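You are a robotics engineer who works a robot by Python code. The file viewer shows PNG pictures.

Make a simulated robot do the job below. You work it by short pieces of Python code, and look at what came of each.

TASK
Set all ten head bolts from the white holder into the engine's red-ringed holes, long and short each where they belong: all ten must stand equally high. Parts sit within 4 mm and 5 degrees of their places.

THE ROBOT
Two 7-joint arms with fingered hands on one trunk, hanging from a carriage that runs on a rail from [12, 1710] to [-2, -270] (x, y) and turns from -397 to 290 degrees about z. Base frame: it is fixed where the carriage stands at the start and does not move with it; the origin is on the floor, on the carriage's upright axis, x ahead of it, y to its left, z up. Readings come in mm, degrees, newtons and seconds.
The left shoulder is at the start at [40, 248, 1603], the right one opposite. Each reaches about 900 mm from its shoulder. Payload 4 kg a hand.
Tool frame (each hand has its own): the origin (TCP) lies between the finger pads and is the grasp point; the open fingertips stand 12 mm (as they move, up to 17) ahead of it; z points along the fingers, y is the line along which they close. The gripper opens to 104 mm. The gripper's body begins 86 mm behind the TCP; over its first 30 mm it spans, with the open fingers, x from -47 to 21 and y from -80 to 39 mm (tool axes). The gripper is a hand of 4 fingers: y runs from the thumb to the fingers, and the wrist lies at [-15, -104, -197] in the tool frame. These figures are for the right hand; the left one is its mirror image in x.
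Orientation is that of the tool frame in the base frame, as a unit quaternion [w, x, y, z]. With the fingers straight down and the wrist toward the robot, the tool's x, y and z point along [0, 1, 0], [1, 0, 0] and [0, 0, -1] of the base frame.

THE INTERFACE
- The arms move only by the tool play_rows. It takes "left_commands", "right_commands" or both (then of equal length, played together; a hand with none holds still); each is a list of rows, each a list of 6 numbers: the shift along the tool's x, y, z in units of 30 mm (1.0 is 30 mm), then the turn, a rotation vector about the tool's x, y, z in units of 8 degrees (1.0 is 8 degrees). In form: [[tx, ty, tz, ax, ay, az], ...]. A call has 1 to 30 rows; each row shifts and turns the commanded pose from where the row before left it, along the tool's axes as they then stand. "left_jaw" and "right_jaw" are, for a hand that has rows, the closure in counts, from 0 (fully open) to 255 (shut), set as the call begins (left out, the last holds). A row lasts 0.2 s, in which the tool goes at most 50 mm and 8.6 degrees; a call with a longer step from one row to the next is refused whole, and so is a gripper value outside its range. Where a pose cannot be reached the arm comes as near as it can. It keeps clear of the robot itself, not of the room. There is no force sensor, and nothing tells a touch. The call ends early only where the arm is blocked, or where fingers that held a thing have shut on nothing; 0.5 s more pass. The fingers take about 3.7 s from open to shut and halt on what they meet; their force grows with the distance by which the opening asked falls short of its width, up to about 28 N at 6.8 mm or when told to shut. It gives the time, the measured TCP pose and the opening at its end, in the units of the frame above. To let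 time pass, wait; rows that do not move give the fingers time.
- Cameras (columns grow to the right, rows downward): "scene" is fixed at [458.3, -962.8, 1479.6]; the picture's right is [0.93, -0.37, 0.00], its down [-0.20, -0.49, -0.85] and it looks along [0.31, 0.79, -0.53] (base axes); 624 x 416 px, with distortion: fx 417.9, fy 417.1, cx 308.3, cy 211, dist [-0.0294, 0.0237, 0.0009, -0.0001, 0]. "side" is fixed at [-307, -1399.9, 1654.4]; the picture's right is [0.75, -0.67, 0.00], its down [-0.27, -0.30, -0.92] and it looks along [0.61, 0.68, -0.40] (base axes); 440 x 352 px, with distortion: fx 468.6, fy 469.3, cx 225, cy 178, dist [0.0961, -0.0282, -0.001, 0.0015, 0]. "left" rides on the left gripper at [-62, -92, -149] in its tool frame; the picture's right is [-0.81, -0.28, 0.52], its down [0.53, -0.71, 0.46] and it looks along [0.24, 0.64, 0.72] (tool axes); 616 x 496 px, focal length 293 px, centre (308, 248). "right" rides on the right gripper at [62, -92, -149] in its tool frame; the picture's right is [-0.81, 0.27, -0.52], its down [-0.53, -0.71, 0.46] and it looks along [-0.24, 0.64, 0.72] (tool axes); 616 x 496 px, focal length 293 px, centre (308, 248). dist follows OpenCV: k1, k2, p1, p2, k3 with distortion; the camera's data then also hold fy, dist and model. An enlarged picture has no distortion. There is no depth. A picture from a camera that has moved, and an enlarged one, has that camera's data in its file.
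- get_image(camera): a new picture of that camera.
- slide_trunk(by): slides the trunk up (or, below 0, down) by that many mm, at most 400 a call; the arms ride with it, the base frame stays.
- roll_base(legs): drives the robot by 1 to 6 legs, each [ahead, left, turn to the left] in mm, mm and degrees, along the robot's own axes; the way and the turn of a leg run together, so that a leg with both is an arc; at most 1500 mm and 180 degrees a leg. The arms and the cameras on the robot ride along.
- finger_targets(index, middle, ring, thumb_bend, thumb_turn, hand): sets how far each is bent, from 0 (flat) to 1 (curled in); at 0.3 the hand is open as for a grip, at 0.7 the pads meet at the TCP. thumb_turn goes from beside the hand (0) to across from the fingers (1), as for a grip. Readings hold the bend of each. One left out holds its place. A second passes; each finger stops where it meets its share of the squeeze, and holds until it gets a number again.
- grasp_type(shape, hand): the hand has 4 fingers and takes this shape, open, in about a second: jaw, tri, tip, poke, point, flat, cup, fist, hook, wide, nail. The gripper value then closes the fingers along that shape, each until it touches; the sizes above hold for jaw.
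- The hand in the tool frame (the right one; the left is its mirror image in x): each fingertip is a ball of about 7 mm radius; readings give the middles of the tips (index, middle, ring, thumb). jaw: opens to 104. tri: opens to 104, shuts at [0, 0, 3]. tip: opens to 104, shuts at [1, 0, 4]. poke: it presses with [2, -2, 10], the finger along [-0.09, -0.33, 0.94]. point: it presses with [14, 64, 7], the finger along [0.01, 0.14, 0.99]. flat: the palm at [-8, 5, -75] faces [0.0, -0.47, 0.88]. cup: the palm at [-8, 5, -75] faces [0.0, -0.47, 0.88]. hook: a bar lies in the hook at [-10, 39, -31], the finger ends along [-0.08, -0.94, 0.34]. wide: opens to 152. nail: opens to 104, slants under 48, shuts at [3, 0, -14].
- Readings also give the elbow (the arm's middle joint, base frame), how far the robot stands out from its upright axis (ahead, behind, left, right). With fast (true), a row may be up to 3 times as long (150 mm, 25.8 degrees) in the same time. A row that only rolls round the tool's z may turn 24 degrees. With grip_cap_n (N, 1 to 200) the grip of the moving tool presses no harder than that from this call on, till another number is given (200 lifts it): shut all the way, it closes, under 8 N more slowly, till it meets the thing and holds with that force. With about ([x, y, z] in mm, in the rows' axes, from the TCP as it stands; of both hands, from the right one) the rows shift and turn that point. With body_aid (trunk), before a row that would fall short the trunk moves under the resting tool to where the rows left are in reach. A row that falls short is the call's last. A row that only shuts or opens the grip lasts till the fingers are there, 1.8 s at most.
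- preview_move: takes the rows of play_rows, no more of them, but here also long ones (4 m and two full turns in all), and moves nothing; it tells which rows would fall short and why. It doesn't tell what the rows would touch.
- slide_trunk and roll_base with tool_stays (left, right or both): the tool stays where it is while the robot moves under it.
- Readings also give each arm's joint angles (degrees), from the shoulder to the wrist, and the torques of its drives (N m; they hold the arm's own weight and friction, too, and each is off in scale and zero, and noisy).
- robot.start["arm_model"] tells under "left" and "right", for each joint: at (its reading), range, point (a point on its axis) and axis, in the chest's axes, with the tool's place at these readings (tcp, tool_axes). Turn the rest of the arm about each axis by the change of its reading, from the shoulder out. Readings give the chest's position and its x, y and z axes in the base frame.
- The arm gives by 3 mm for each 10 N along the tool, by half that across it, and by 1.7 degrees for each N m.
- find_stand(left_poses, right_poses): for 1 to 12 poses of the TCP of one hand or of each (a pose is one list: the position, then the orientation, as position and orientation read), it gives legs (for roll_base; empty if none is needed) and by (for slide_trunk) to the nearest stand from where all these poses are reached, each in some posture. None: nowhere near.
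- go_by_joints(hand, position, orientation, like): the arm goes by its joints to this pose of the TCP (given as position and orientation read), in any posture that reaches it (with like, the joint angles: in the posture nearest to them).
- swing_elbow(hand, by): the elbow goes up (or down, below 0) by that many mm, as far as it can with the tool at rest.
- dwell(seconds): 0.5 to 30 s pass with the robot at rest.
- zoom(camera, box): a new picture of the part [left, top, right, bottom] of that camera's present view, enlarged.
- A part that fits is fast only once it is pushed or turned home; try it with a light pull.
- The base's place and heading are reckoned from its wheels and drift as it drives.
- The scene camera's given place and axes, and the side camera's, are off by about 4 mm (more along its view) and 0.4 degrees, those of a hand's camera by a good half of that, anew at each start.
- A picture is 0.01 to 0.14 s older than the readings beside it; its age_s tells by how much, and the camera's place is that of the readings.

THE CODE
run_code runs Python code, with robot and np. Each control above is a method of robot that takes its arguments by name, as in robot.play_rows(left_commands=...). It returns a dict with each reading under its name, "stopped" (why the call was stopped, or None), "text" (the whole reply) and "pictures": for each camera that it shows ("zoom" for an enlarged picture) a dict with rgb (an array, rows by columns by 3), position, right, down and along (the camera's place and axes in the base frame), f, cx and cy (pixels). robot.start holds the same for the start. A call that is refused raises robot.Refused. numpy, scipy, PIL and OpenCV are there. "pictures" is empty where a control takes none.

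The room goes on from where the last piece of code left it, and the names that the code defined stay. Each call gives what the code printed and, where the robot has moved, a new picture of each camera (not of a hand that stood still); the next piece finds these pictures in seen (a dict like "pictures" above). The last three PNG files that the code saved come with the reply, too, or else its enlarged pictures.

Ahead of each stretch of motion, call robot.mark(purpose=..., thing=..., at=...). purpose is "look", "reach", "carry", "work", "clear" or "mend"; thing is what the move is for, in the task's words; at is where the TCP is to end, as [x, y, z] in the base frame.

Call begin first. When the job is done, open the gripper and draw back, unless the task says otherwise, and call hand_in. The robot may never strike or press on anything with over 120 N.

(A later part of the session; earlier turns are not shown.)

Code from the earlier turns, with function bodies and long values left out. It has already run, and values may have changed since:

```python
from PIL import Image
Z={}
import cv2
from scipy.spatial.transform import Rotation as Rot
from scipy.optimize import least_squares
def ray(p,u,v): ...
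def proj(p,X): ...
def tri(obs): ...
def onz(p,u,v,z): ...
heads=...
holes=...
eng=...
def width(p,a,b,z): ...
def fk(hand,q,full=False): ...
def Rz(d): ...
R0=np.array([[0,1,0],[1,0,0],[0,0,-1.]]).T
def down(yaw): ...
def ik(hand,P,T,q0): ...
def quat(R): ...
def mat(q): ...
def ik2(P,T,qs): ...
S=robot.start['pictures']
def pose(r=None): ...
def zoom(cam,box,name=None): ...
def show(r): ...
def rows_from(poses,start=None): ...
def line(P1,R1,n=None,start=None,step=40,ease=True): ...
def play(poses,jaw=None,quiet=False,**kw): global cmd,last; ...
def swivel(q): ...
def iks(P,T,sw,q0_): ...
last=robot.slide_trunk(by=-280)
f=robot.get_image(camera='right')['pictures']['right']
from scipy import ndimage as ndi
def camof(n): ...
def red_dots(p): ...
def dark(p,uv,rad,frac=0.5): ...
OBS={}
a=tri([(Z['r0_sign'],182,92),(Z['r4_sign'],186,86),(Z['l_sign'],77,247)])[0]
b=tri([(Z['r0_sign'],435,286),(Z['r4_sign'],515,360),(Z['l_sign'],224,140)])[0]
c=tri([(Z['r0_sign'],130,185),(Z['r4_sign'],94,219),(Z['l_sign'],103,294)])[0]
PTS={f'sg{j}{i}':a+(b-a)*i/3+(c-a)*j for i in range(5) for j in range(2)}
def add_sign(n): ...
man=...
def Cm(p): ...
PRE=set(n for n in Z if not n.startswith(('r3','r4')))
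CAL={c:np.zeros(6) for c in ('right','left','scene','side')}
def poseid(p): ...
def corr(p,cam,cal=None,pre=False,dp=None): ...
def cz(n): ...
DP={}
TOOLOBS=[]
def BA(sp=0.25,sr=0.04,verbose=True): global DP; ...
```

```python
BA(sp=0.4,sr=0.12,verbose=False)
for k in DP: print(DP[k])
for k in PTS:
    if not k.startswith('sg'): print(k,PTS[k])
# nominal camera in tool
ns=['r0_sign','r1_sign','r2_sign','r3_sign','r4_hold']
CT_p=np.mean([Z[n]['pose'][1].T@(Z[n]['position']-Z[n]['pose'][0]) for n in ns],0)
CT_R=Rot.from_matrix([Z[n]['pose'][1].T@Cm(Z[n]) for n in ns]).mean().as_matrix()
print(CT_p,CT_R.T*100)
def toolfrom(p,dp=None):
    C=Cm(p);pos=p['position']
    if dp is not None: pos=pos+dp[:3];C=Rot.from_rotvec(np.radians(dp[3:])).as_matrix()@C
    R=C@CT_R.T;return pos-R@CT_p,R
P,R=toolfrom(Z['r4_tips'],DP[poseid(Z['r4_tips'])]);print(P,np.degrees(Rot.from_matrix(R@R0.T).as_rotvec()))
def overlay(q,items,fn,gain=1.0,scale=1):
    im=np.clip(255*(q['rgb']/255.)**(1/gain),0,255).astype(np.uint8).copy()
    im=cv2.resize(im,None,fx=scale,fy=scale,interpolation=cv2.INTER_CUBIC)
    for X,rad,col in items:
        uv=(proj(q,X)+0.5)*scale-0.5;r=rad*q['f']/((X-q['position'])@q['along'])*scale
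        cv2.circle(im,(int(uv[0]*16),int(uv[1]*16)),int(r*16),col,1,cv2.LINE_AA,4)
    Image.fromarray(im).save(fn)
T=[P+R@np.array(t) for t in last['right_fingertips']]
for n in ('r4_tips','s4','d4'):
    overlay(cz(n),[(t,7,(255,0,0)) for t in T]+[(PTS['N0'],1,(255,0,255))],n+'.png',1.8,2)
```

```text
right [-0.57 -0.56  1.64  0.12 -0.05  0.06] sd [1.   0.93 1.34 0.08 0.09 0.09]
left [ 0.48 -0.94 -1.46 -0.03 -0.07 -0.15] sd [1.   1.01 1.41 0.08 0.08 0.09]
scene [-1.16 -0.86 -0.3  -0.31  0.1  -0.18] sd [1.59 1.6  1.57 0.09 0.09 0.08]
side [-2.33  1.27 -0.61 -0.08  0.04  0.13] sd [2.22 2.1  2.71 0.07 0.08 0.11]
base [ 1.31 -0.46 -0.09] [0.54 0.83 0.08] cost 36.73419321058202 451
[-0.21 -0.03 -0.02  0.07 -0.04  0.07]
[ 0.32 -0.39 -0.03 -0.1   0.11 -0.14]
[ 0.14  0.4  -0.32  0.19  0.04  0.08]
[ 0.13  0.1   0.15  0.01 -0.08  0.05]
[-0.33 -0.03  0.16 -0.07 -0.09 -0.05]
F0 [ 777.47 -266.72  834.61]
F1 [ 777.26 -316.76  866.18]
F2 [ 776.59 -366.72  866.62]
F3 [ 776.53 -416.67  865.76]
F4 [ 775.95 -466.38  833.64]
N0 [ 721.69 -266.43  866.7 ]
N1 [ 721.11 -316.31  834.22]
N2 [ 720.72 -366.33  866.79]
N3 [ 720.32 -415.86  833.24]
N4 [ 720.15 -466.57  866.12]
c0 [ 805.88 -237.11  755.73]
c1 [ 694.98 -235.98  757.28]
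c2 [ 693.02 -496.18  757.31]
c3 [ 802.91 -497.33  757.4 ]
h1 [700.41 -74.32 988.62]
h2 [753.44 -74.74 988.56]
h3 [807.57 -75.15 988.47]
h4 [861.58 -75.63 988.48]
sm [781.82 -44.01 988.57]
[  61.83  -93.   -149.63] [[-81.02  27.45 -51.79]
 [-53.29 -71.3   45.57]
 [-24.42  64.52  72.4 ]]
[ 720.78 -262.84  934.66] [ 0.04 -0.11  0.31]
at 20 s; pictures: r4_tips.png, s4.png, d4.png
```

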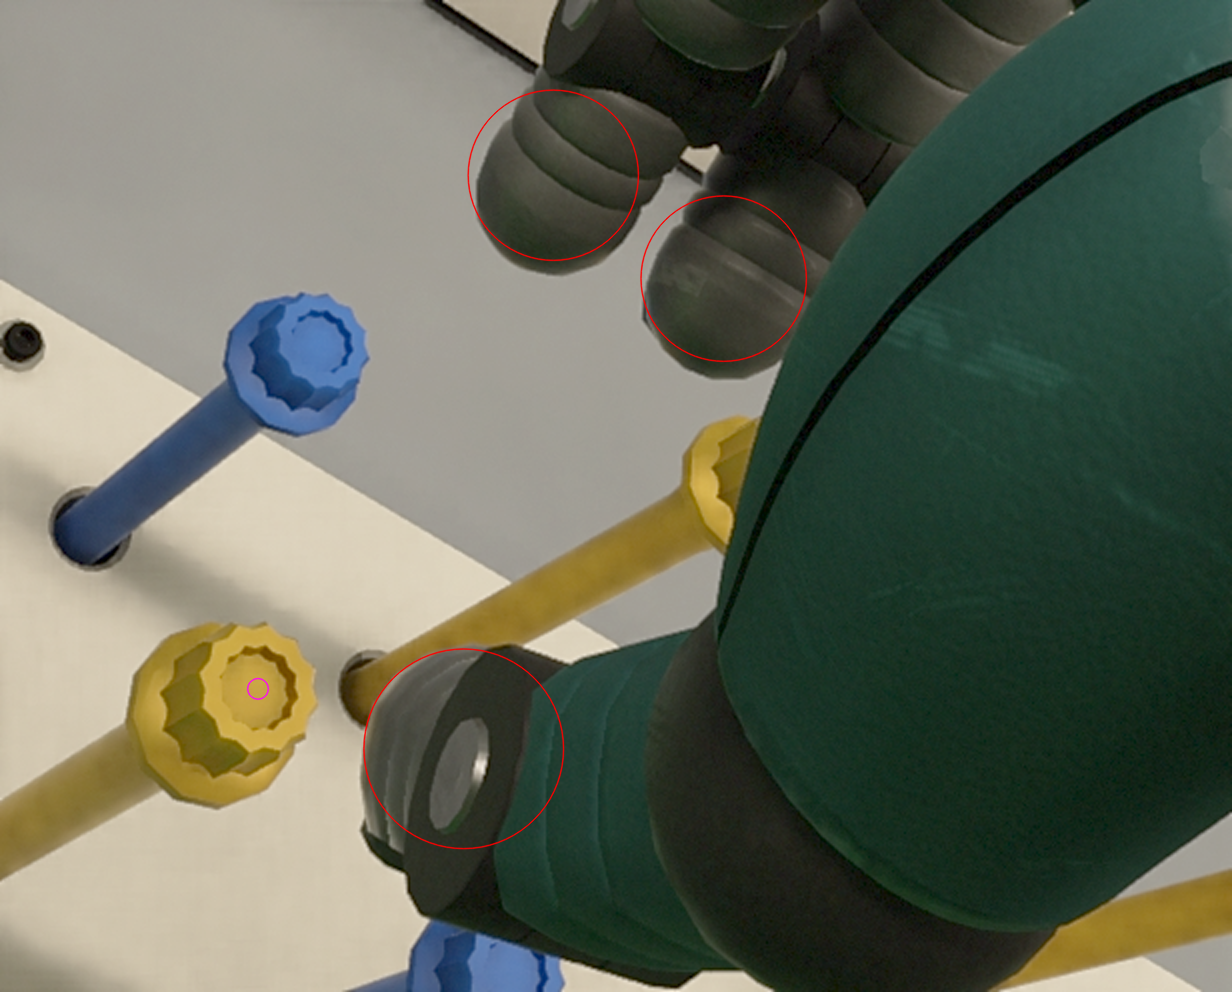

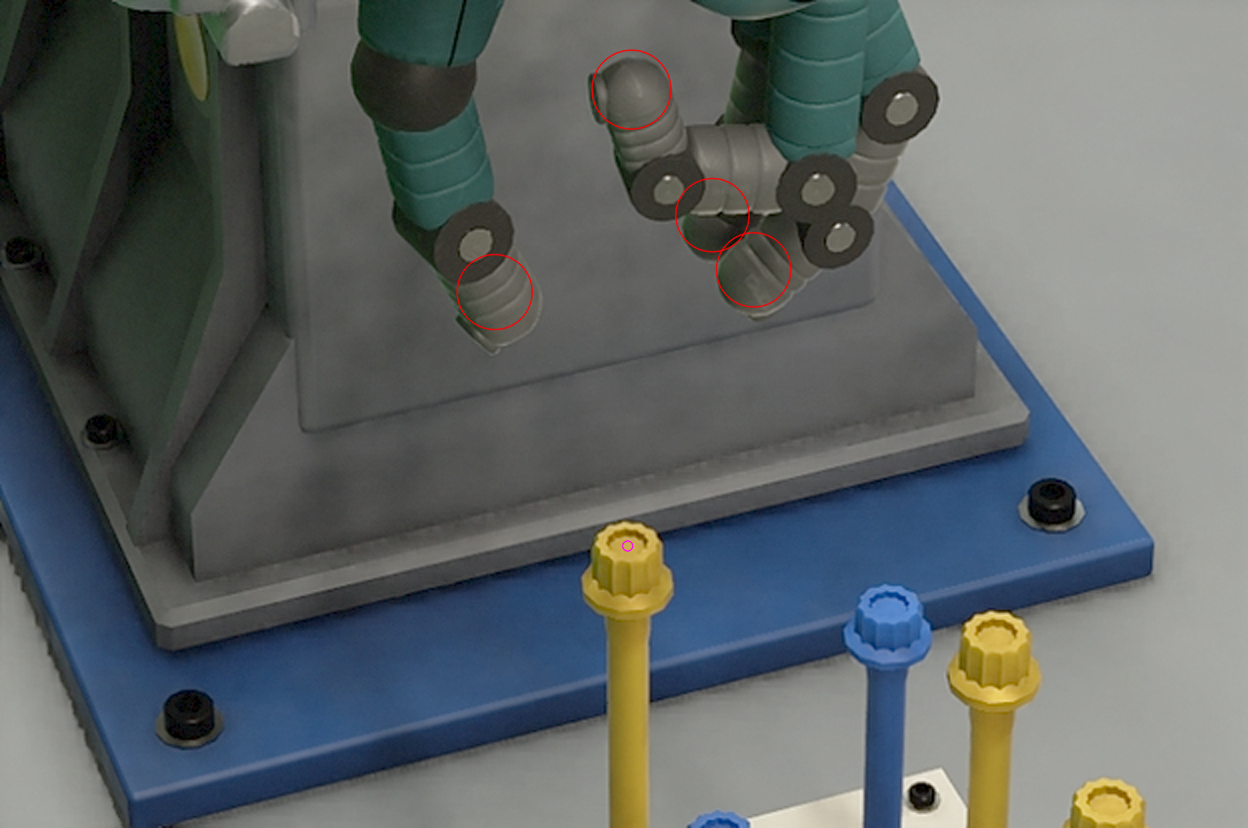

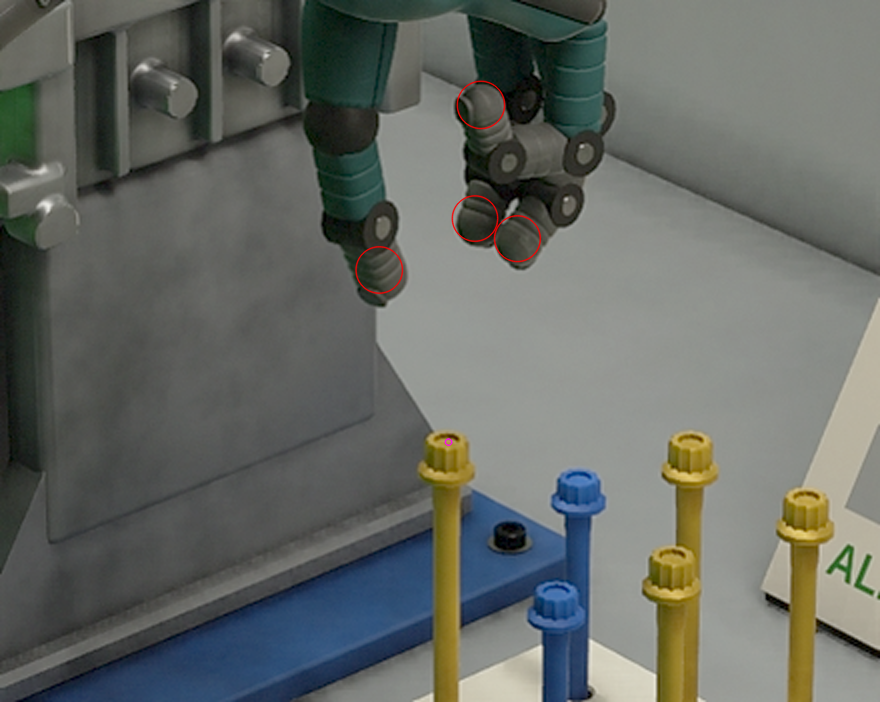

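```python
cmd=[np.array([720.7,-262.7,934.7]),Rot.from_rotvec(np.radians([0.05,-0.03,0.32])).as_matrix()@R0]
def zat(cam,X,name=None,k=6):
    f=robot.get_image(camera=cam)['pictures'][cam] if cam=='right' else S[cam]
    h,w=f['rgb'].shape[:2];c=proj(f,X);bw,bh=w/k,h/k
    x0=np.clip(c[0]-bw/2,0,w-bw);y0=np.clip(c[1]-bh/2,0,h-bh)
    return zoom(cam,[x0,y0,x0+bw,y0+bh],name)
def ok(path):
    t=robot.preview_move(right_commands=rows_from(path))['text']
    if 'would fall short' in t: print('PREVIEW',t[:400]);return False
    return True
g=np.array([720.2,-266.6,866.7])
path=line(g,R0,n=6)
print(robot.preview_move(right_commands=rows_from(path))['text'])
if ok(path):
    robot.mark(purpose='reach',thing='first long gold head bolt in the white holder',at=g.tolist())
    play(path,jaw=198)
    zat('right',g,'r5_tips',4);zat('scene',g,'s5');zat('side',g,'d5')
    P,R=toolfrom(Z['r5_tips']);print(P,np.degrees(Rot.from_matrix(R@R0.T).as_rotvec()))
    for n in ('r5_tips','s5','d5'): overlay(cz(n),[(PTS['N0'],1,(255,0,255))],n+'.png',1.8,2 if n[0]!='r' else 1)
```

```text
every row is in reach
right fingertips at the last pose, as now bent (base frame): [[742.0, -257.0, 863.0], [743.0, -275.0, 863.0], [712.0, -291.0, 922.0], [695.0, -266.0, 864.0]]
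t 21.3 stopped None pos [719.5, -266.3, 865.8] rot [0.08 0.08 0.  ] w 23.0
  tips [[8.8, 19.4, 3.8], [-9.9, 17.9, 4.1], [-25.3, -6.2, -54.9], [-0.1, -19.4, 3.5]] bend [0.61, 0.62, 0.95, 0.61, 1.0]
  q [-40.1, 35.1, 44.6, 95.5, 35.5, -50.4, 24.9] tau [-0.16, 12.84, 8.67, 8.02, -0.18, 0.43, 0.2] elbow [279.7, -372.9, 1114.8] chest [0.4, 0.9, 1323.3]
  meas-cmd [-0.7  0.3 -0.9] [ 0.08  0.08 -0.  ]
[ 720.13 -265.61  866.84] [ 0.06  0.1  -0.1 ]
at 21 s; pictures: scene, right, side, r5_tips.png, s5.png, d5.png
```

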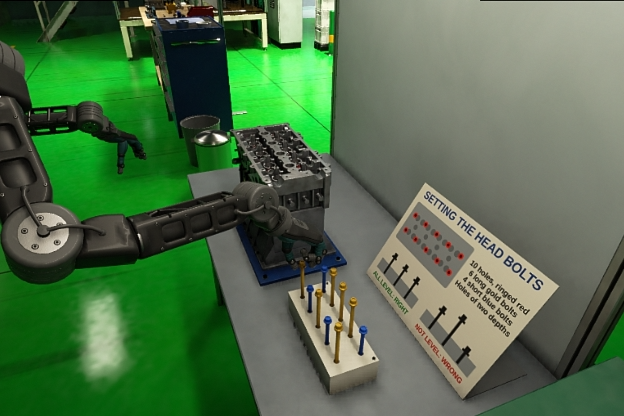

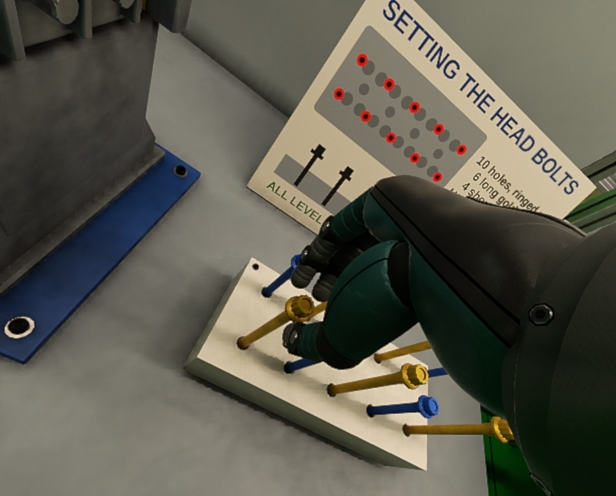

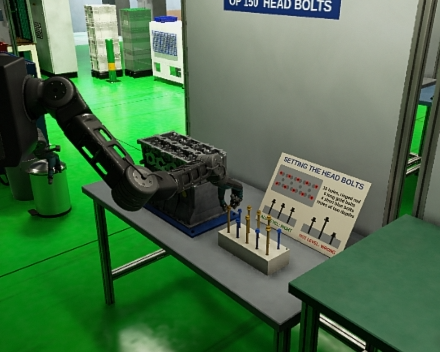

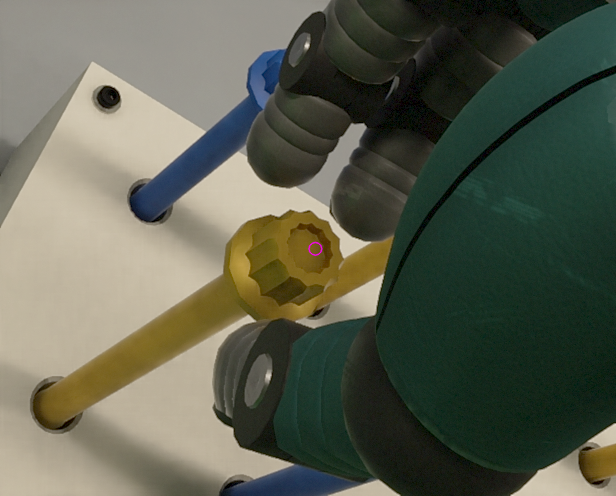

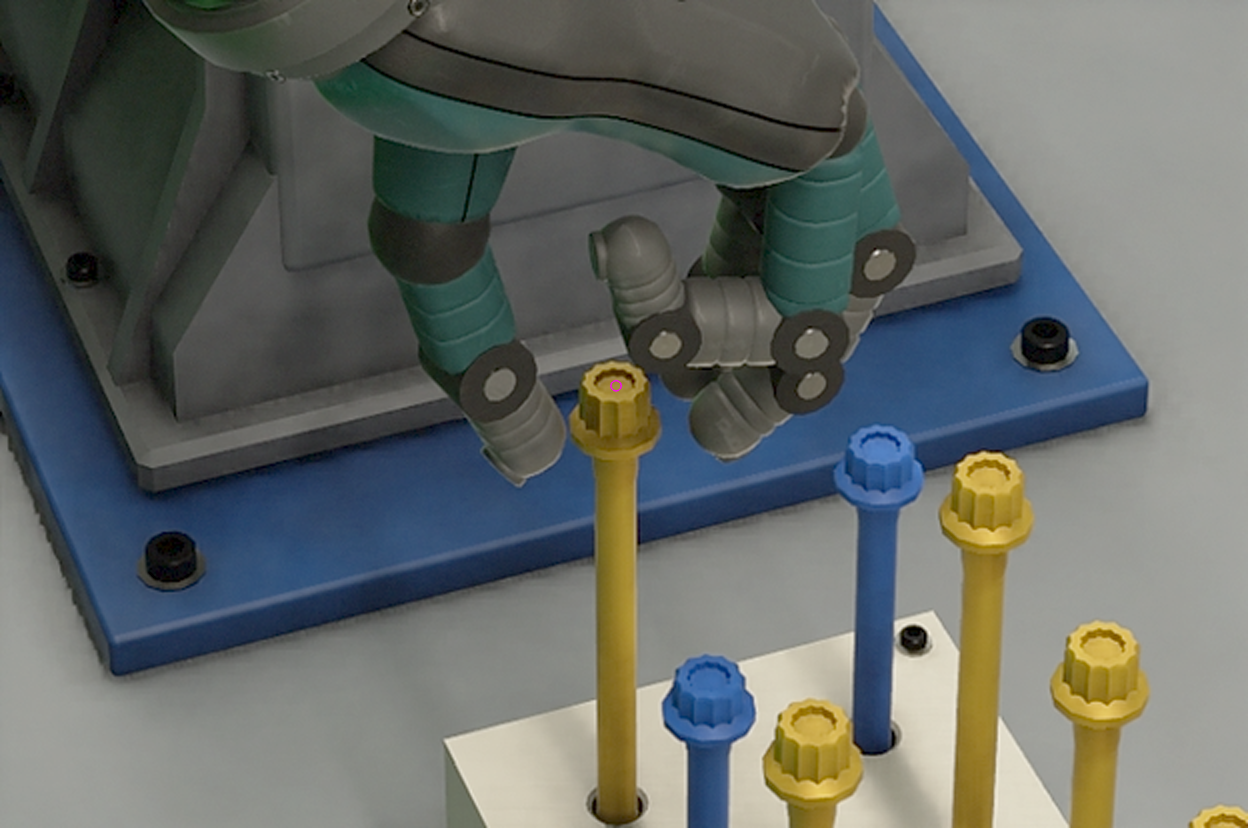

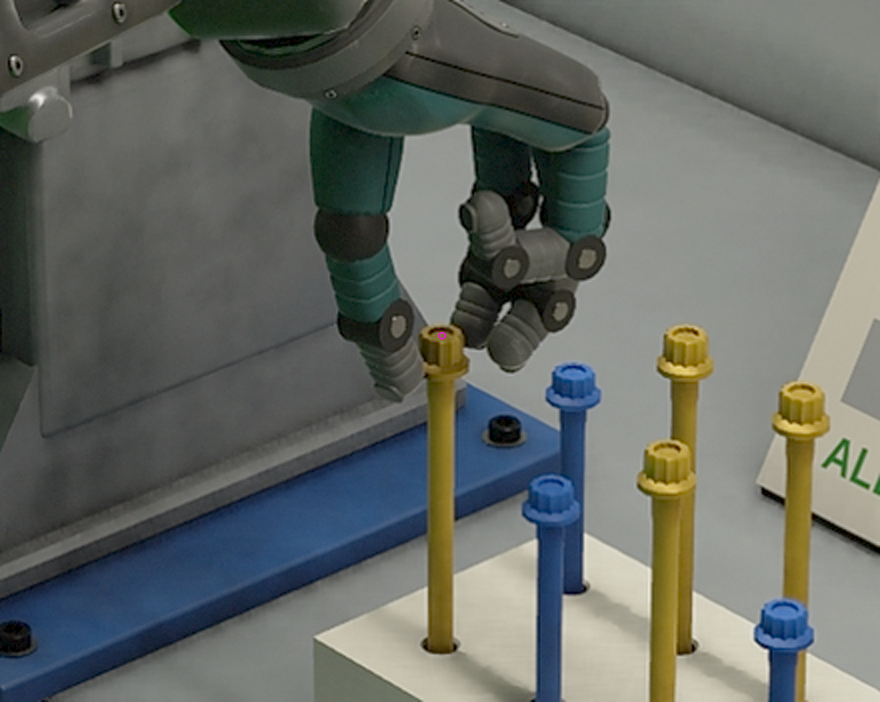

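```python
for nm,o in dict(thumb=[('s5',529/2,442/2),('d5',397/2,376/2)],middle=[('s5',724/2,424/2),('d5',511/2,348/2),('r5_tips',365,206)],index=[('d5',473/2,327/2),('r5_tips',283,151)],
   top=[('s5',615/2,384/2),('d5',441/2,334/2),('r5_tips',309,248)],fl=[('s5',615/2,426/2),('d5',441/2,363/2),('r5_tips',274,268)]).items():
    X,e=tri([(cz(n),u,v) for n,u,v in o]);print(nm,X,X-PTS['N0'],np.array(e))
```

```text
thumb [ 703.89 -266.19  858.22] [-17.81   0.24  -8.48] [0.38 0.38]
middle [ 740.24 -276.71  859.  ] [ 18.55 -10.28  -7.69] [0.26 1.08 1.09]
index [ 740.83 -258.98  859.18] [19.14  7.45 -7.52] [1.02 1.02]
top [ 721.85 -265.78  866.37] [ 0.15  0.64 -0.33] [0.07 0.34 0.39]
fl [ 721.91 -265.53  855.92] [  0.21   0.89 -10.77] [0.16 0.62 0.59]
at 21 s; pictures: none, as the robot has not moved
```

```python
GOFF=np.array([720.2-1.9,-266.6+1.2,866.7+3.0])-PTS['N0'];print(GOFF)
g=PTS['N0']+GOFF
robot.mark(purpose='reach',thing='first long gold head bolt in the white holder',at=g.tolist())
play([(g,R0),(g,R0),(g,R0)],jaw=255,grip_cap_n=15)
zat('right',g,'r6_tips',4);zat('scene',g,'s6');zat('side',g,'d6')
for n in ('r6_tips','s6','d6'): overlay(cz(n),[(PTS['N0'],1,(255,0,255))],n+'.png',1.8,2 if n[0]!='r' else 1)
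```

```text
[-3.39  1.03  3.  ]
t 22.4 stopped None pos [717.8, -265.2, 870.8] rot [0.16 0.   0.  ] w 3.3
  tips [[10.3, 6.2, 5.6], [-9.1, 10.3, 4.0], [-25.3, -6.2, -54.9], [-0.7, -12.9, 2.8]] bend [0.67, 0.68, 0.95, 0.67, 1.0]
  q [-40.5, 34.7, 45.0, 96.6, 35.4, -50.9, 25.2] tau [-0.91, 12.83, 8.36, 7.75, -0.1, 0.31, 0.13] elbow [274.0, -369.7, 1115.2] chest [0.6, 0.9, 1323.3]
  meas-cmd [-0.5  0.2  1.1] [0.16 0.   0.  ]
at 22 s; pictures: scene, right, side, r6_tips.png, s6.png, d6.png
```

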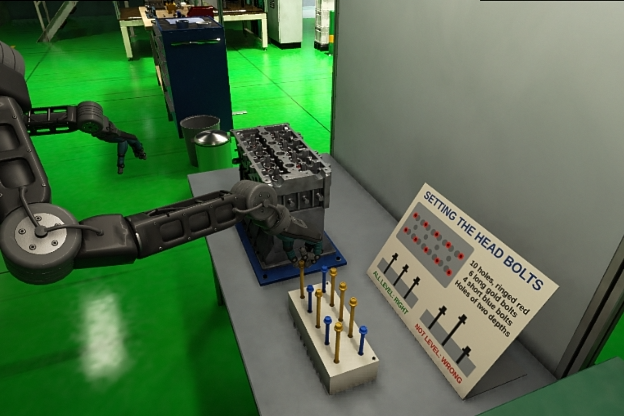

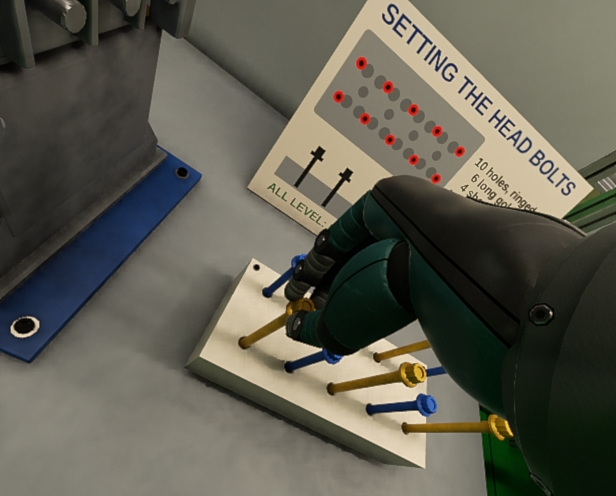

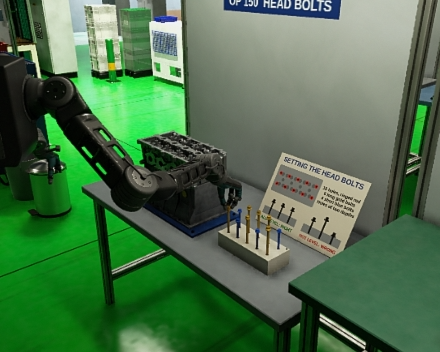

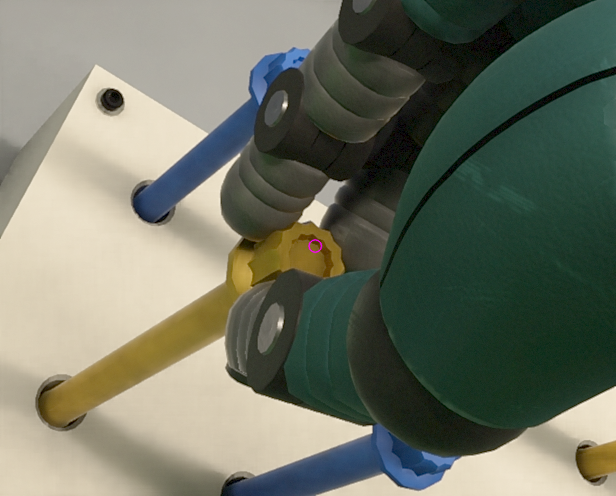

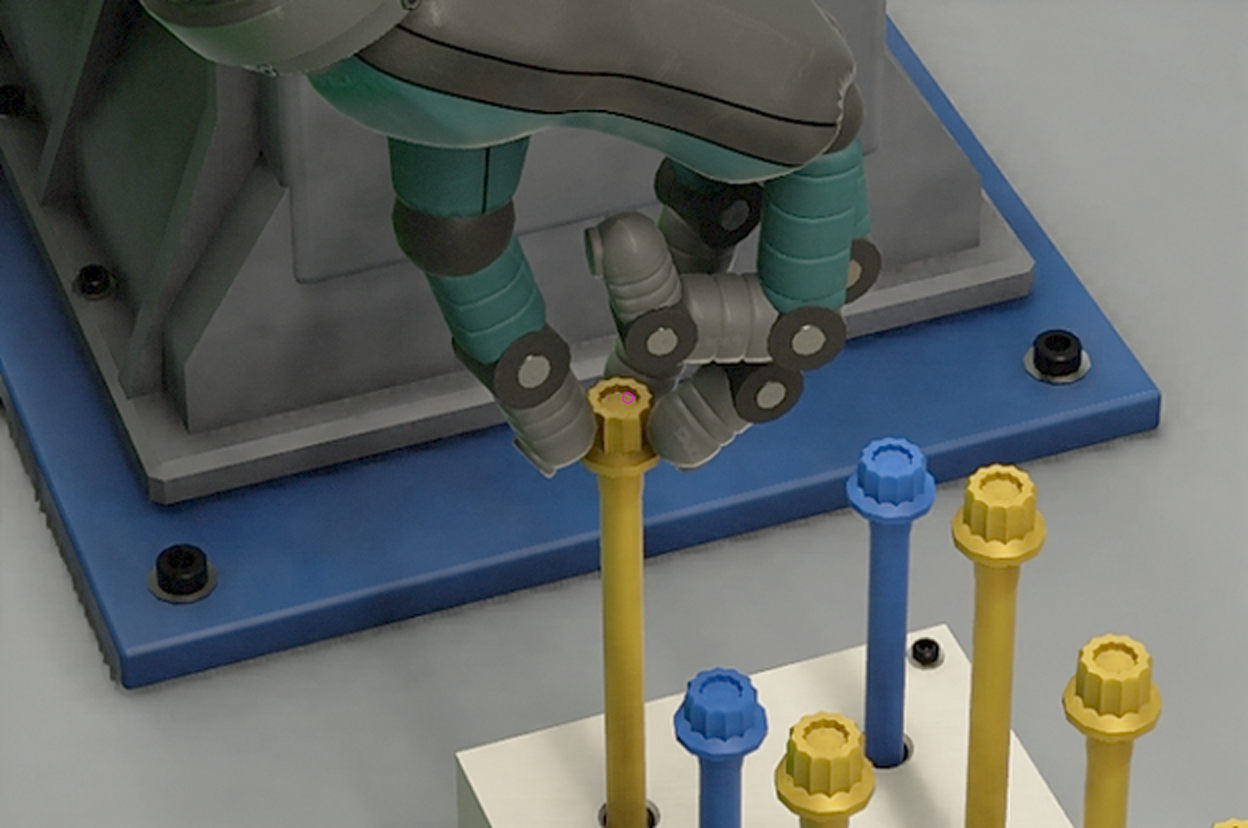

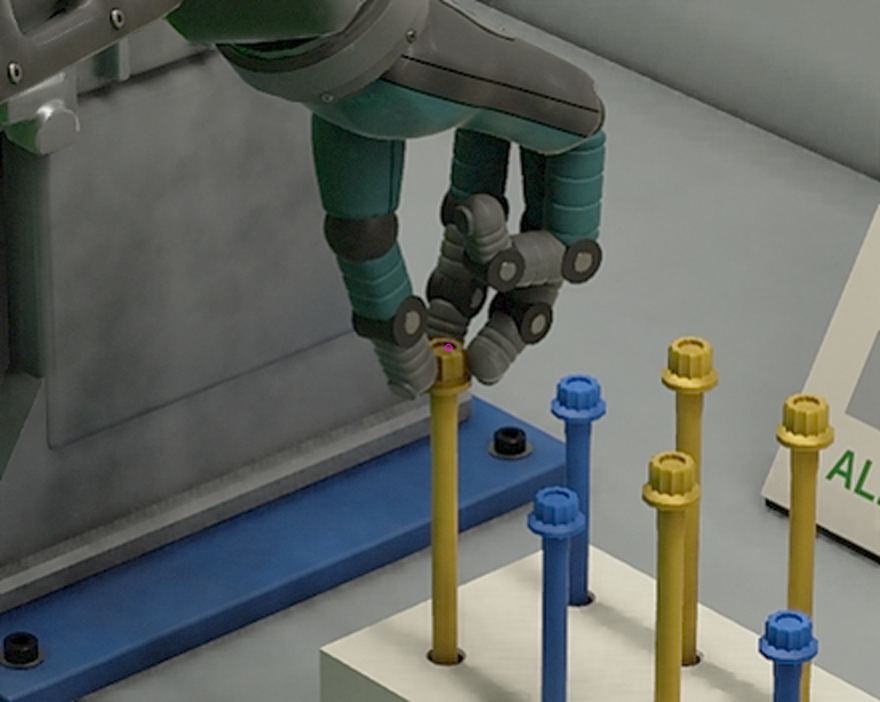

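```python
robot.mark(purpose='carry',thing='long gold head bolt to a red-ringed hole',at=[826,270,1080])
play(line(g+[0,0,22],R0,n=4))
zat('right',cmd[0]-[0,0,40],'r7_tips',3.5);zat('scene',cmd[0]-[0,0,55],'s7');zat('side',cmd[0]-[0,0,55],'d7')
```

```text
t 23.7 stopped None pos [718.1, -265.6, 892.3] rot [ 0.08 -0.08  0.  ] w 4.9
  tips [[10.5, 7.2, 4.1], [-8.7, 11.2, 4.1], [-25.5, -4.9, -64.5], [0.5, -10.1, 2.1]] bend [0.7, 0.67, 1.0, 0.68, 1.0]
  q [-41.9, 35.1, 47.5, 99.3, 36.5, -53.6, 25.2] tau [-0.75, 13.64, 9.33, 8.57, -0.01, 0.4, 0.16] elbow [274.9, -377.6, 1120.9] chest [0.4, 0.9, 1323.3]
  meas-cmd [-0.2 -0.2  0.6] [ 0.08 -0.08  0.  ]
at 24 s; pictures: scene, right, side, 065_zoom.png, 066_zoom.png, 067_zoom.png
```

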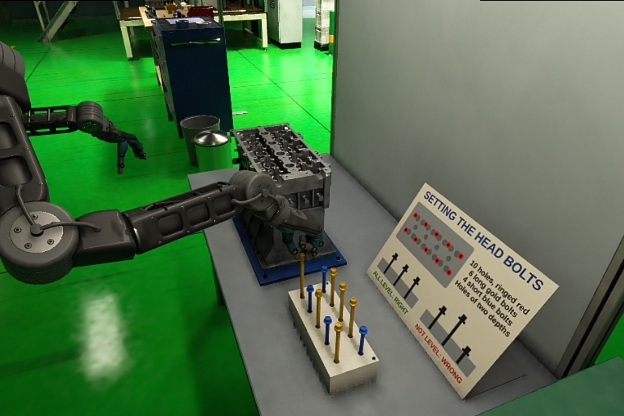

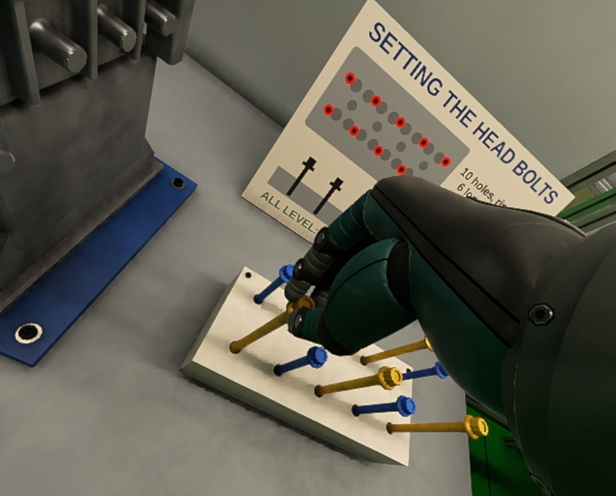

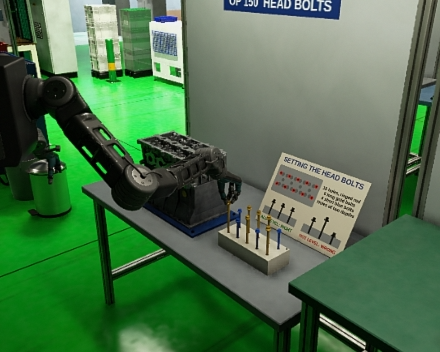

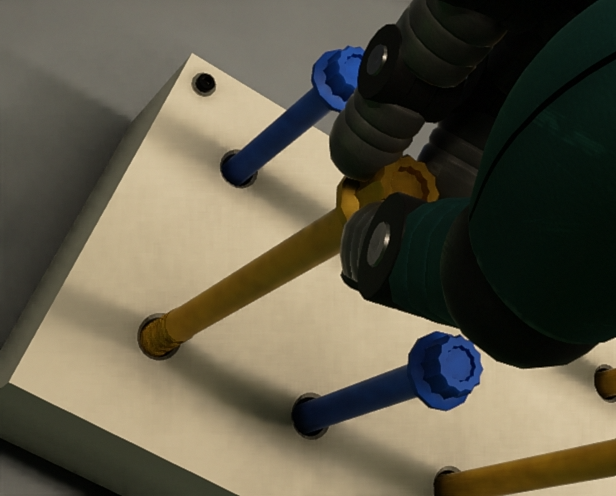

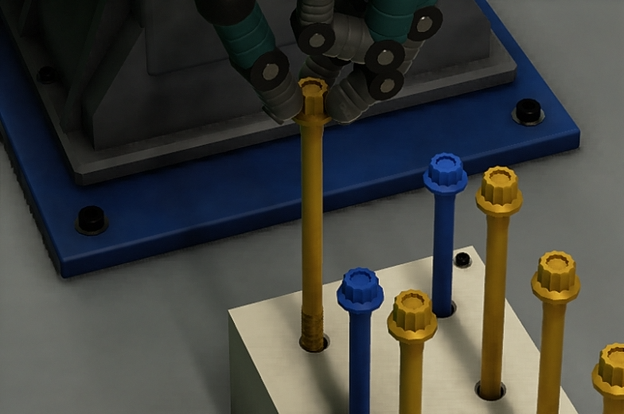

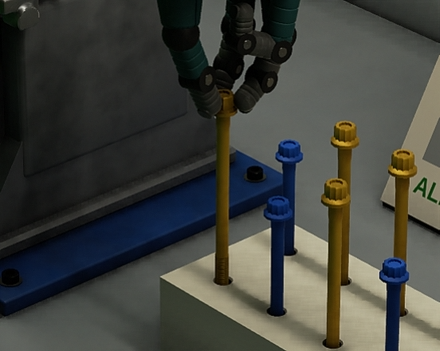

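```python
path=line(g+[0,0,110],R0,n=7)
if ok(path): play(path)
zat('right',cmd[0]-[0,0,50],'r8',4);zat('scene',cmd[0]-[0,0,75],'s8');zat('side',cmd[0]-[0,0,75],'d8')
```

```text
t 25.5 stopped None pos [717.6, -266.0, 979.2] rot [0.16 0.   0.  ] w 5.5
  tips [[10.5, 7.2, 4.1], [-10.0, 9.8, 2.9], [-24.9, -3.5, -65.6], [0.3, -8.6, 1.7]] bend [0.7, 0.68, 1.0, 0.68, 1.0]
  q [-46.0, 37.7, 57.6, 107.6, 42.4, -64.2, 25.5] tau [-0.84, 12.72, 9.48, 7.26, -0.14, 0.47, 0.13] elbow [280.8, -392.9, 1145.3] chest [0.3, 0.9, 1323.6]
  meas-cmd [-0.7 -0.6 -0.5] [0.16 0.   0.  ]
at 25 s; pictures: scene, right, side, 072_zoom.png, 073_zoom.png, 074_zoom.png
```

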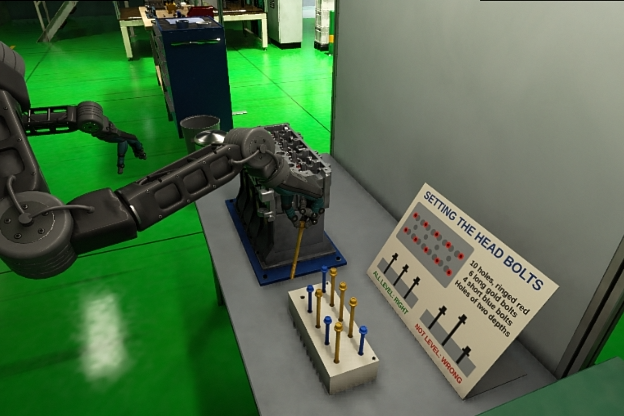

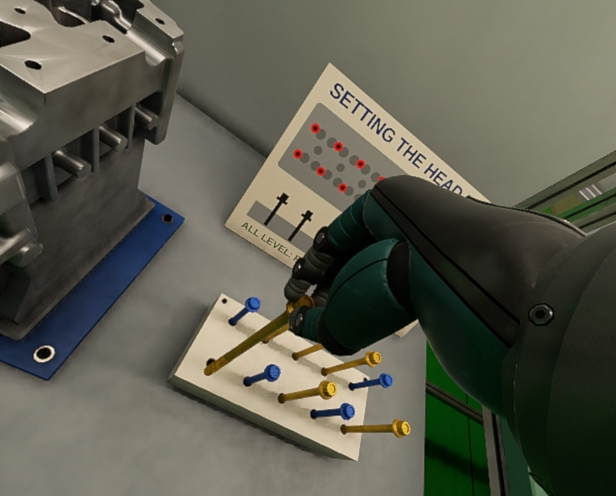

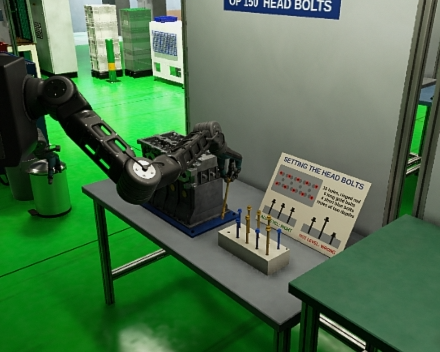

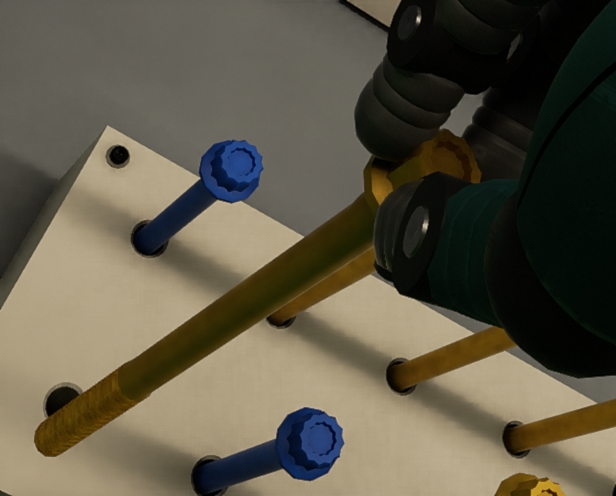

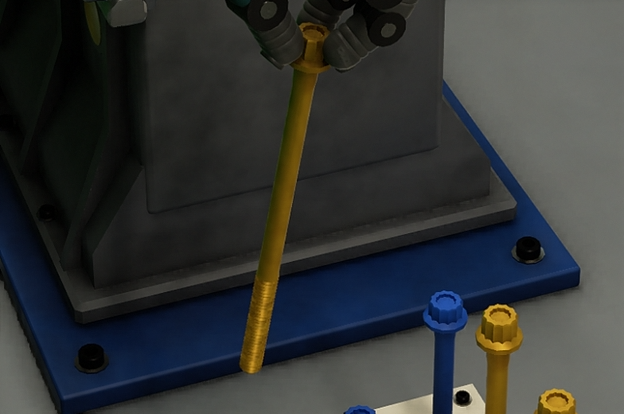

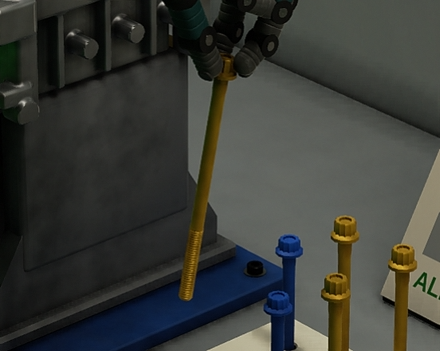

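```python
def cmask(p,col):
    im=cv2.GaussianBlur(p['rgb'].astype(np.float32),(0,0),0.6);R_,G_,B_=im[...,0],im[...,1],im[...,2]
    if col=='gold':
        s=((R_+G_)/2-B_)/((R_+G_)/2+6)
        return np.clip((s-0.42)/0.25,0,1)*(G_>0.45*R_)*(G_<1.35*R_)
    s=(B_-R_)/(B_+6)
    return np.clip((s-0.15)/0.35,0,1)*(B_>0.95*G_)
def samp(m,uv): return ndi.map_coordinates(m,[uv[...,1],uv[...,0]],order=1,cval=0)
def fitbolt(views,col,T0,L,maxt=16,verbose=True,s0=28):
    ms=[cmask(q,col) for q in views];best=None
    ss=np.linspace(s0,L-4,30)
    for ax in np.arange(-maxt,maxt+.1,0.5):
        for ay in np.arange(-maxt,maxt+.1,0.5):
            d=np.array([np.tan(np.radians(ax)),np.tan(np.radians(ay)),-1]);d/=np.linalg.norm(d)
            X=T0+ss[:,None]*d;sc=sum(samp(m,proj(q,X)).sum() for q,m in zip(views,ms))
            if best is None or sc>best[0]: best=(sc,d)
    d=best[1];T=T0.copy()
    for it in range(3):
        obs=[]
        for vi,(q,m) in enumerate(zip(views,ms)):
            for s in np.linspace(s0,L-7,50):
                X=T+s*d;v=X-q['position'];v/=np.linalg.norm(v);nn=np.cross(d,v);nn/=np.linalg.norm(nn)
                t=np.linspace(-10,10,201);pr=samp(m,proj(q,X+t[:,None]*nn))>0.5
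                lab,k=ndi.label(ndi.binary_closing(pr,np.ones(9)))
                for j in range(1,k+1):
                    tt=t[lab==j];w=tt[-1]-tt[0]+0.1
                    if 7.0<w<9.4 and abs(tt.mean())<5: obs.append((vi,X+tt.mean()*nn,w,s))
        def f(x):
            T_=T+[x[0],x[1],0];d_=d+[x[2]/100,x[3]/100,0];d_/=np.linalg.norm(d_);r=[]
            for vi,Y,w,s in obs:
                o=views[vi]['position'];nn=np.cross(d_,Y-o);nn/=np.linalg.norm(nn);r.append((T_-o)@nn)
            return np.r_[r,(T_-T0)[:2]*0.03,x[2:]*1e-3]
        r=least_squares(f,np.zeros(4),loss='soft_l1',f_scale=0.15);x=r.x
        T=T+[x[0],x[1],0];d=d+[x[2]/100,x[3]/100,0];d/=np.linalg.norm(d)
    ends=[]
    for q,m in zip(views,ms):
        s=np.arange(L-25,L+25,0.1);pr=samp(m,proj(q,T+s[:,None]*d))>0.5
        pr=ndi.binary_closing(np.r_[np.ones(20,bool),pr],np.ones(15))[20:]
        i=np.argmin(pr);v=T+L*d-q['position'];v/=np.linalg.norm(v);c=v@d
        ends.append(s[i]-3.3*c/np.sqrt(1-c*c))
    if verbose: print('  n',[sum(o[0]==i for o in obs) for i in range(len(views))],'res',[round(float(np.mean([e for e,o in zip(r.fun,obs) if o[0]==i] or [0])),2) for i in range(len(views))],'rms %.2f'%np.sqrt(np.mean(r.fun**2)),'w %.1f'%np.mean([o[2] for o in obs]),'ends',np.array(ends))
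    return T,d,ends
top,e=tri([(cz('r8'),448,163),(cz('s8'),315,32),(cz('d8'),227,60)]);print(top,e)
T,d,en=fitbolt([cz(n) for n in('r8','s8','d8')],'gold',top,150)
print(T-cmd[0],np.degrees(np.arcsin(d[:2])),T+150*d)
import time
time.sleep(2)
zat('right',cmd[0]-[0,0,50],'r9',4);zat('scene',cmd[0]-[0,0,75],'s9');zat('side',cmd[0]-[0,0,75],'d9')
print(robot.get_image(camera='side')['text'])
T,d,en=fitbolt([cz(n) for n in('r9','s9','d9')],'gold',top,150)
print(T-cmd[0],np.degrees(np.arcsin(d[:2])),T+150*d)
def crop(n,X,half,fn,gain=1.8,k=4):
    q=cz(n);u,v=proj(q,X).astype(int);im=np.pad(q['rgb'],((half,half),(half,half),(0,0)))[max(v,0):v+2*half,max(u,0):u+2*half]
    im=np.clip(255*(im/255.)**(1/gain),0,255).astype(np.uint8)
    im=cv2.resize(im,None,fx=k,fy=k,interpolation=cv2.INTER_CUBIC)
    if fn: Image.fromarray(im).save(fn)
    return im
Image.fromarray(np.hstack([crop('s9',top-[0,0,8],70,None),crop('d9',top-[0,0,8],56,None,k=5)])).save('c.png')
```

```text
[ 722.63 -267.03  975.8 ] [0.5541587047427251, 1.1789098450373687, 0.9965108295093965]
  n [34, 50, 40] res [-0.04, -0.13, 0.21] rms 0.16 w 7.9 ends [164.12 160.22 160.05]
[ 3.24 -1.5  -3.9 ] [-8.5   3.54] [ 699.36 -257.65  827.74]
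taken
  n [35, 50, 40] res [-0.04, -0.12, 0.21] rms 0.16 w 7.9 ends [164.21 160.31 160.05]
[ 3.18 -1.54 -3.9 ] [-8.47  3.56] [ 699.38 -257.62  827.73]
at 25 s; pictures: c.png
```

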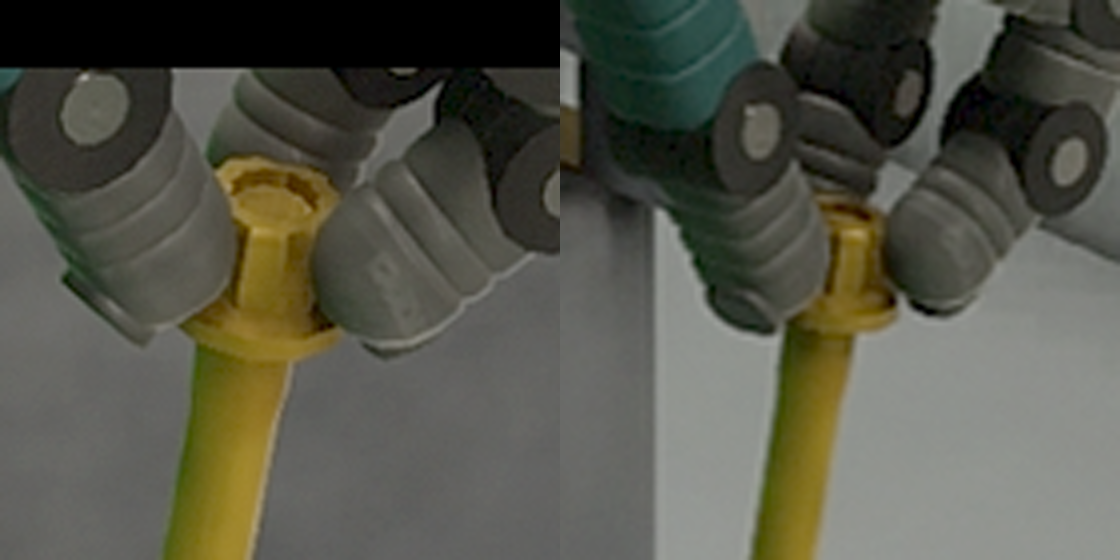

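```python
from scipy.interpolate import CubicSpline, PchipInterpolator
LG,LB=161.0,129.0
def upright(d_tool,yaw=0):
    Rb=down(yaw);dw=Rb@d_tool;ax=np.cross(dw,[0,0,-1.]);s=np.linalg.norm(ax)
    return Rot.from_rotvec(ax/s*np.arcsin(s)).as_matrix()@Rb if s>1e-9 else Rb
def curve(way,R1,vmax=36,rad=45,start=None,rspan=(0,1),n=None,ramp=3):
    # rounded polyline with eased speed
    P,R=start or cmd;W=[np.array(P,float)]+[np.array(w,float) for w in way];pts=[W[0]]
    rads=rad if hasattr(rad,'__len__') else [rad]*len(W)
    for i in range(1,len(W)-1):
        a,b,c=W[i-1],W[i],W[i+1];la,lc=np.linalg.norm(a-b),np.linalg.norm(c-b)
        ra=min(rads[i-1],la*(0.5 if i>1 else 0.95));rc=min(rads[i-1],lc*(0.5 if i<len(W)-2 else 0.95))
        p0=b+(a-b)/la*ra;p2=b+(c-b)/lc*rc
        for t in np.linspace(0,1,15): pts.append((1-t)**2*p0+2*t*(1-t)*b+t*t*p2)
    pts.append(W[-1]);pts=np.array(pts);s=np.r_[0,np.cumsum(np.linalg.norm(np.diff(pts,axis=0),axis=1))];Ls=s[-1]
    for m in ([n] if n else range(2,31)):
        w=np.minimum(1,np.minimum(np.arange(m)+0.7,np.arange(m)[::-1]+0.6)/ramp);st=w/w.sum()*Ls
        if st.max()<=vmax*w.max()+1e-9: break
    u=np.cumsum(st);rv=Rot.from_matrix(R1@R.T).as_rotvec();out=[]
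    for x in u:
        f=np.clip((x/Ls-rspan[0])/(rspan[1]-rspan[0]),0,1);f=f*f*(3-2*f)
        out.append((np.array([np.interp(x,s,pts[:,k]) for k in range(3)]),Rot.from_rotvec(rv*f).as_matrix()@R))
    out[-1]=(W[-1],R1.copy());return out
held=dict(col='gold',L=LG,T=cmd[1].T@(T-cmd[0]),d=cmd[1].T@d)
Ru=upright(held['d'])
def tcp_for_tip(tip,R): return np.array(tip,float)-R@(held['T']+held['L']*held['d'])
p1=tcp_for_tip([826,-50,1018],Ru)
path=curve([[740,-215,p1[2]],p1],Ru,rad=70)
print(len(path),[ (p+R@(held['T']+LG*held['d'])).round(0).tolist() for p,R in path])
if ok(path):
    play(path)
    zat('right',cmd[0]-[0,0,55],'r10',3.6);zat('scene',cmd[0]-[0,0,95],'s10');zat('side',cmd[0]-[0,0,85],'d10')
```

```text
14 [[699.0, -255.0, 824.0], [701.0, -251.0, 843.0], [705.0, -244.0, 871.0], [711.0, -237.0, 903.0], [717.0, -230.0, 935.0], [724.0, -222.0, 967.0], [734.0, -207.0, 994.0], [750.0, -183.0, 1012.0], [767.0, -155.0, 1018.0], [784.0, -126.0, 1018.0], [801.0, -97.0, 1018.0], [815.0, -72.0, 1018.0], [823.0, -56.0, 1018.0], [826.0, -50.0, 1018.0]]
t 28.6 stopped None pos [819.3, -47.9, 1180.9] rot [-3.49 -8.03 -0.32] w 5.6
  tips [[10.5, 7.2, 4.1], [-10.0, 9.8, 2.9], [-24.9, -3.5, -65.6], [0.3, -8.6, 1.7]] bend [0.69, 0.69, 1.0, 0.68, 1.0]
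  q [-41.4, 85.7, 49.8, 100.3, 48.5, -76.6, 57.9] tau [7.27, 14.26, 11.69, 1.46, -0.67, 0.38, 0.21] elbow [477.3, -327.2, 1310.9] chest [0.4, 0.9, 1323.6]
  meas-cmd [-2.99  0.33 -1.38] [ 0.11  0.44 -0.33]
at 29 s; pictures: scene, right, side, 084_zoom.png, 085_zoom.png, 086_zoom.png
```

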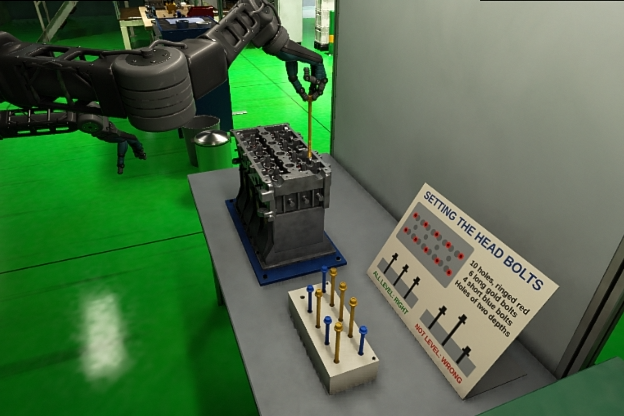

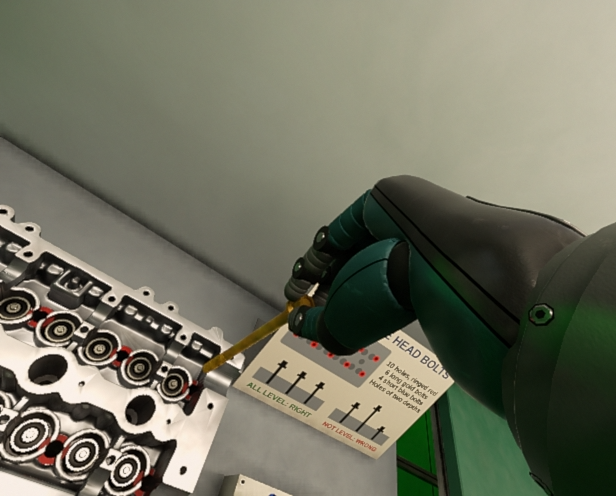

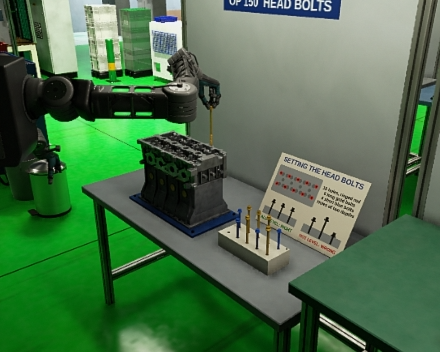

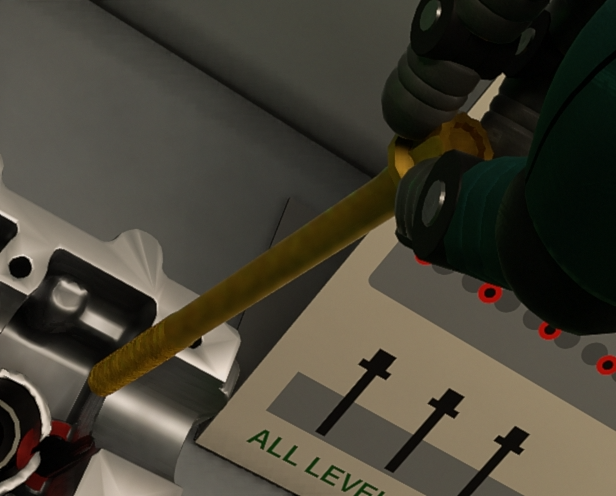

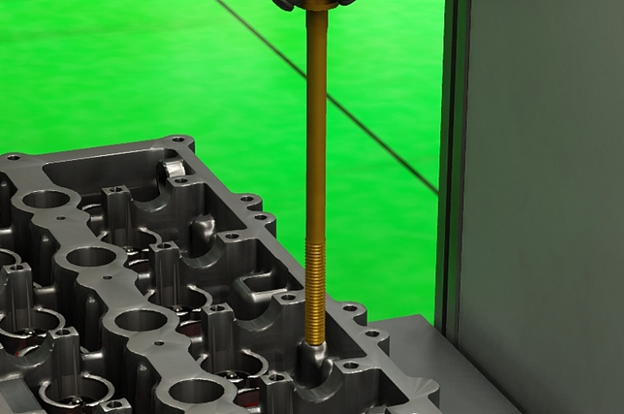

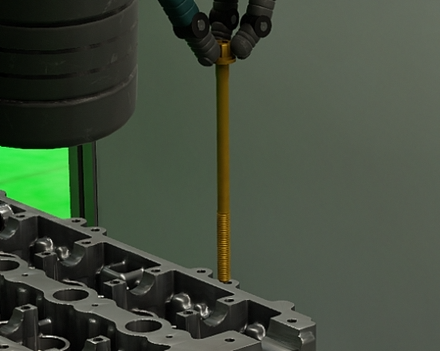

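```python
zoom('right',[0,405,103,488],'r10_a')
zoom('right',[100,413,203,496],'r10_b')
zoom('right',[105,335,208,418],'r10_c')
zoom('right',[0,285,103,368],'r10_d')
zoom('right',[0,260,260,470],'r10_e')
zoom('right',[290,320,393,403],'r10_sign')
def gain(n,g=1.8): return np.clip(255*(Z[n]['rgb']/255.)**(1/g),0,255).astype(np.uint8)
Image.fromarray(np.vstack([np.hstack([gain('r10_d'),gain('r10_c')]),np.hstack([gain('r10_a'),gain('r10_b')])])).save('a.png')
Image.fromarray(Z['r10_e']['rgb']).save('b.png')
```

```text
at 29 s; pictures: a.png, b.png
```

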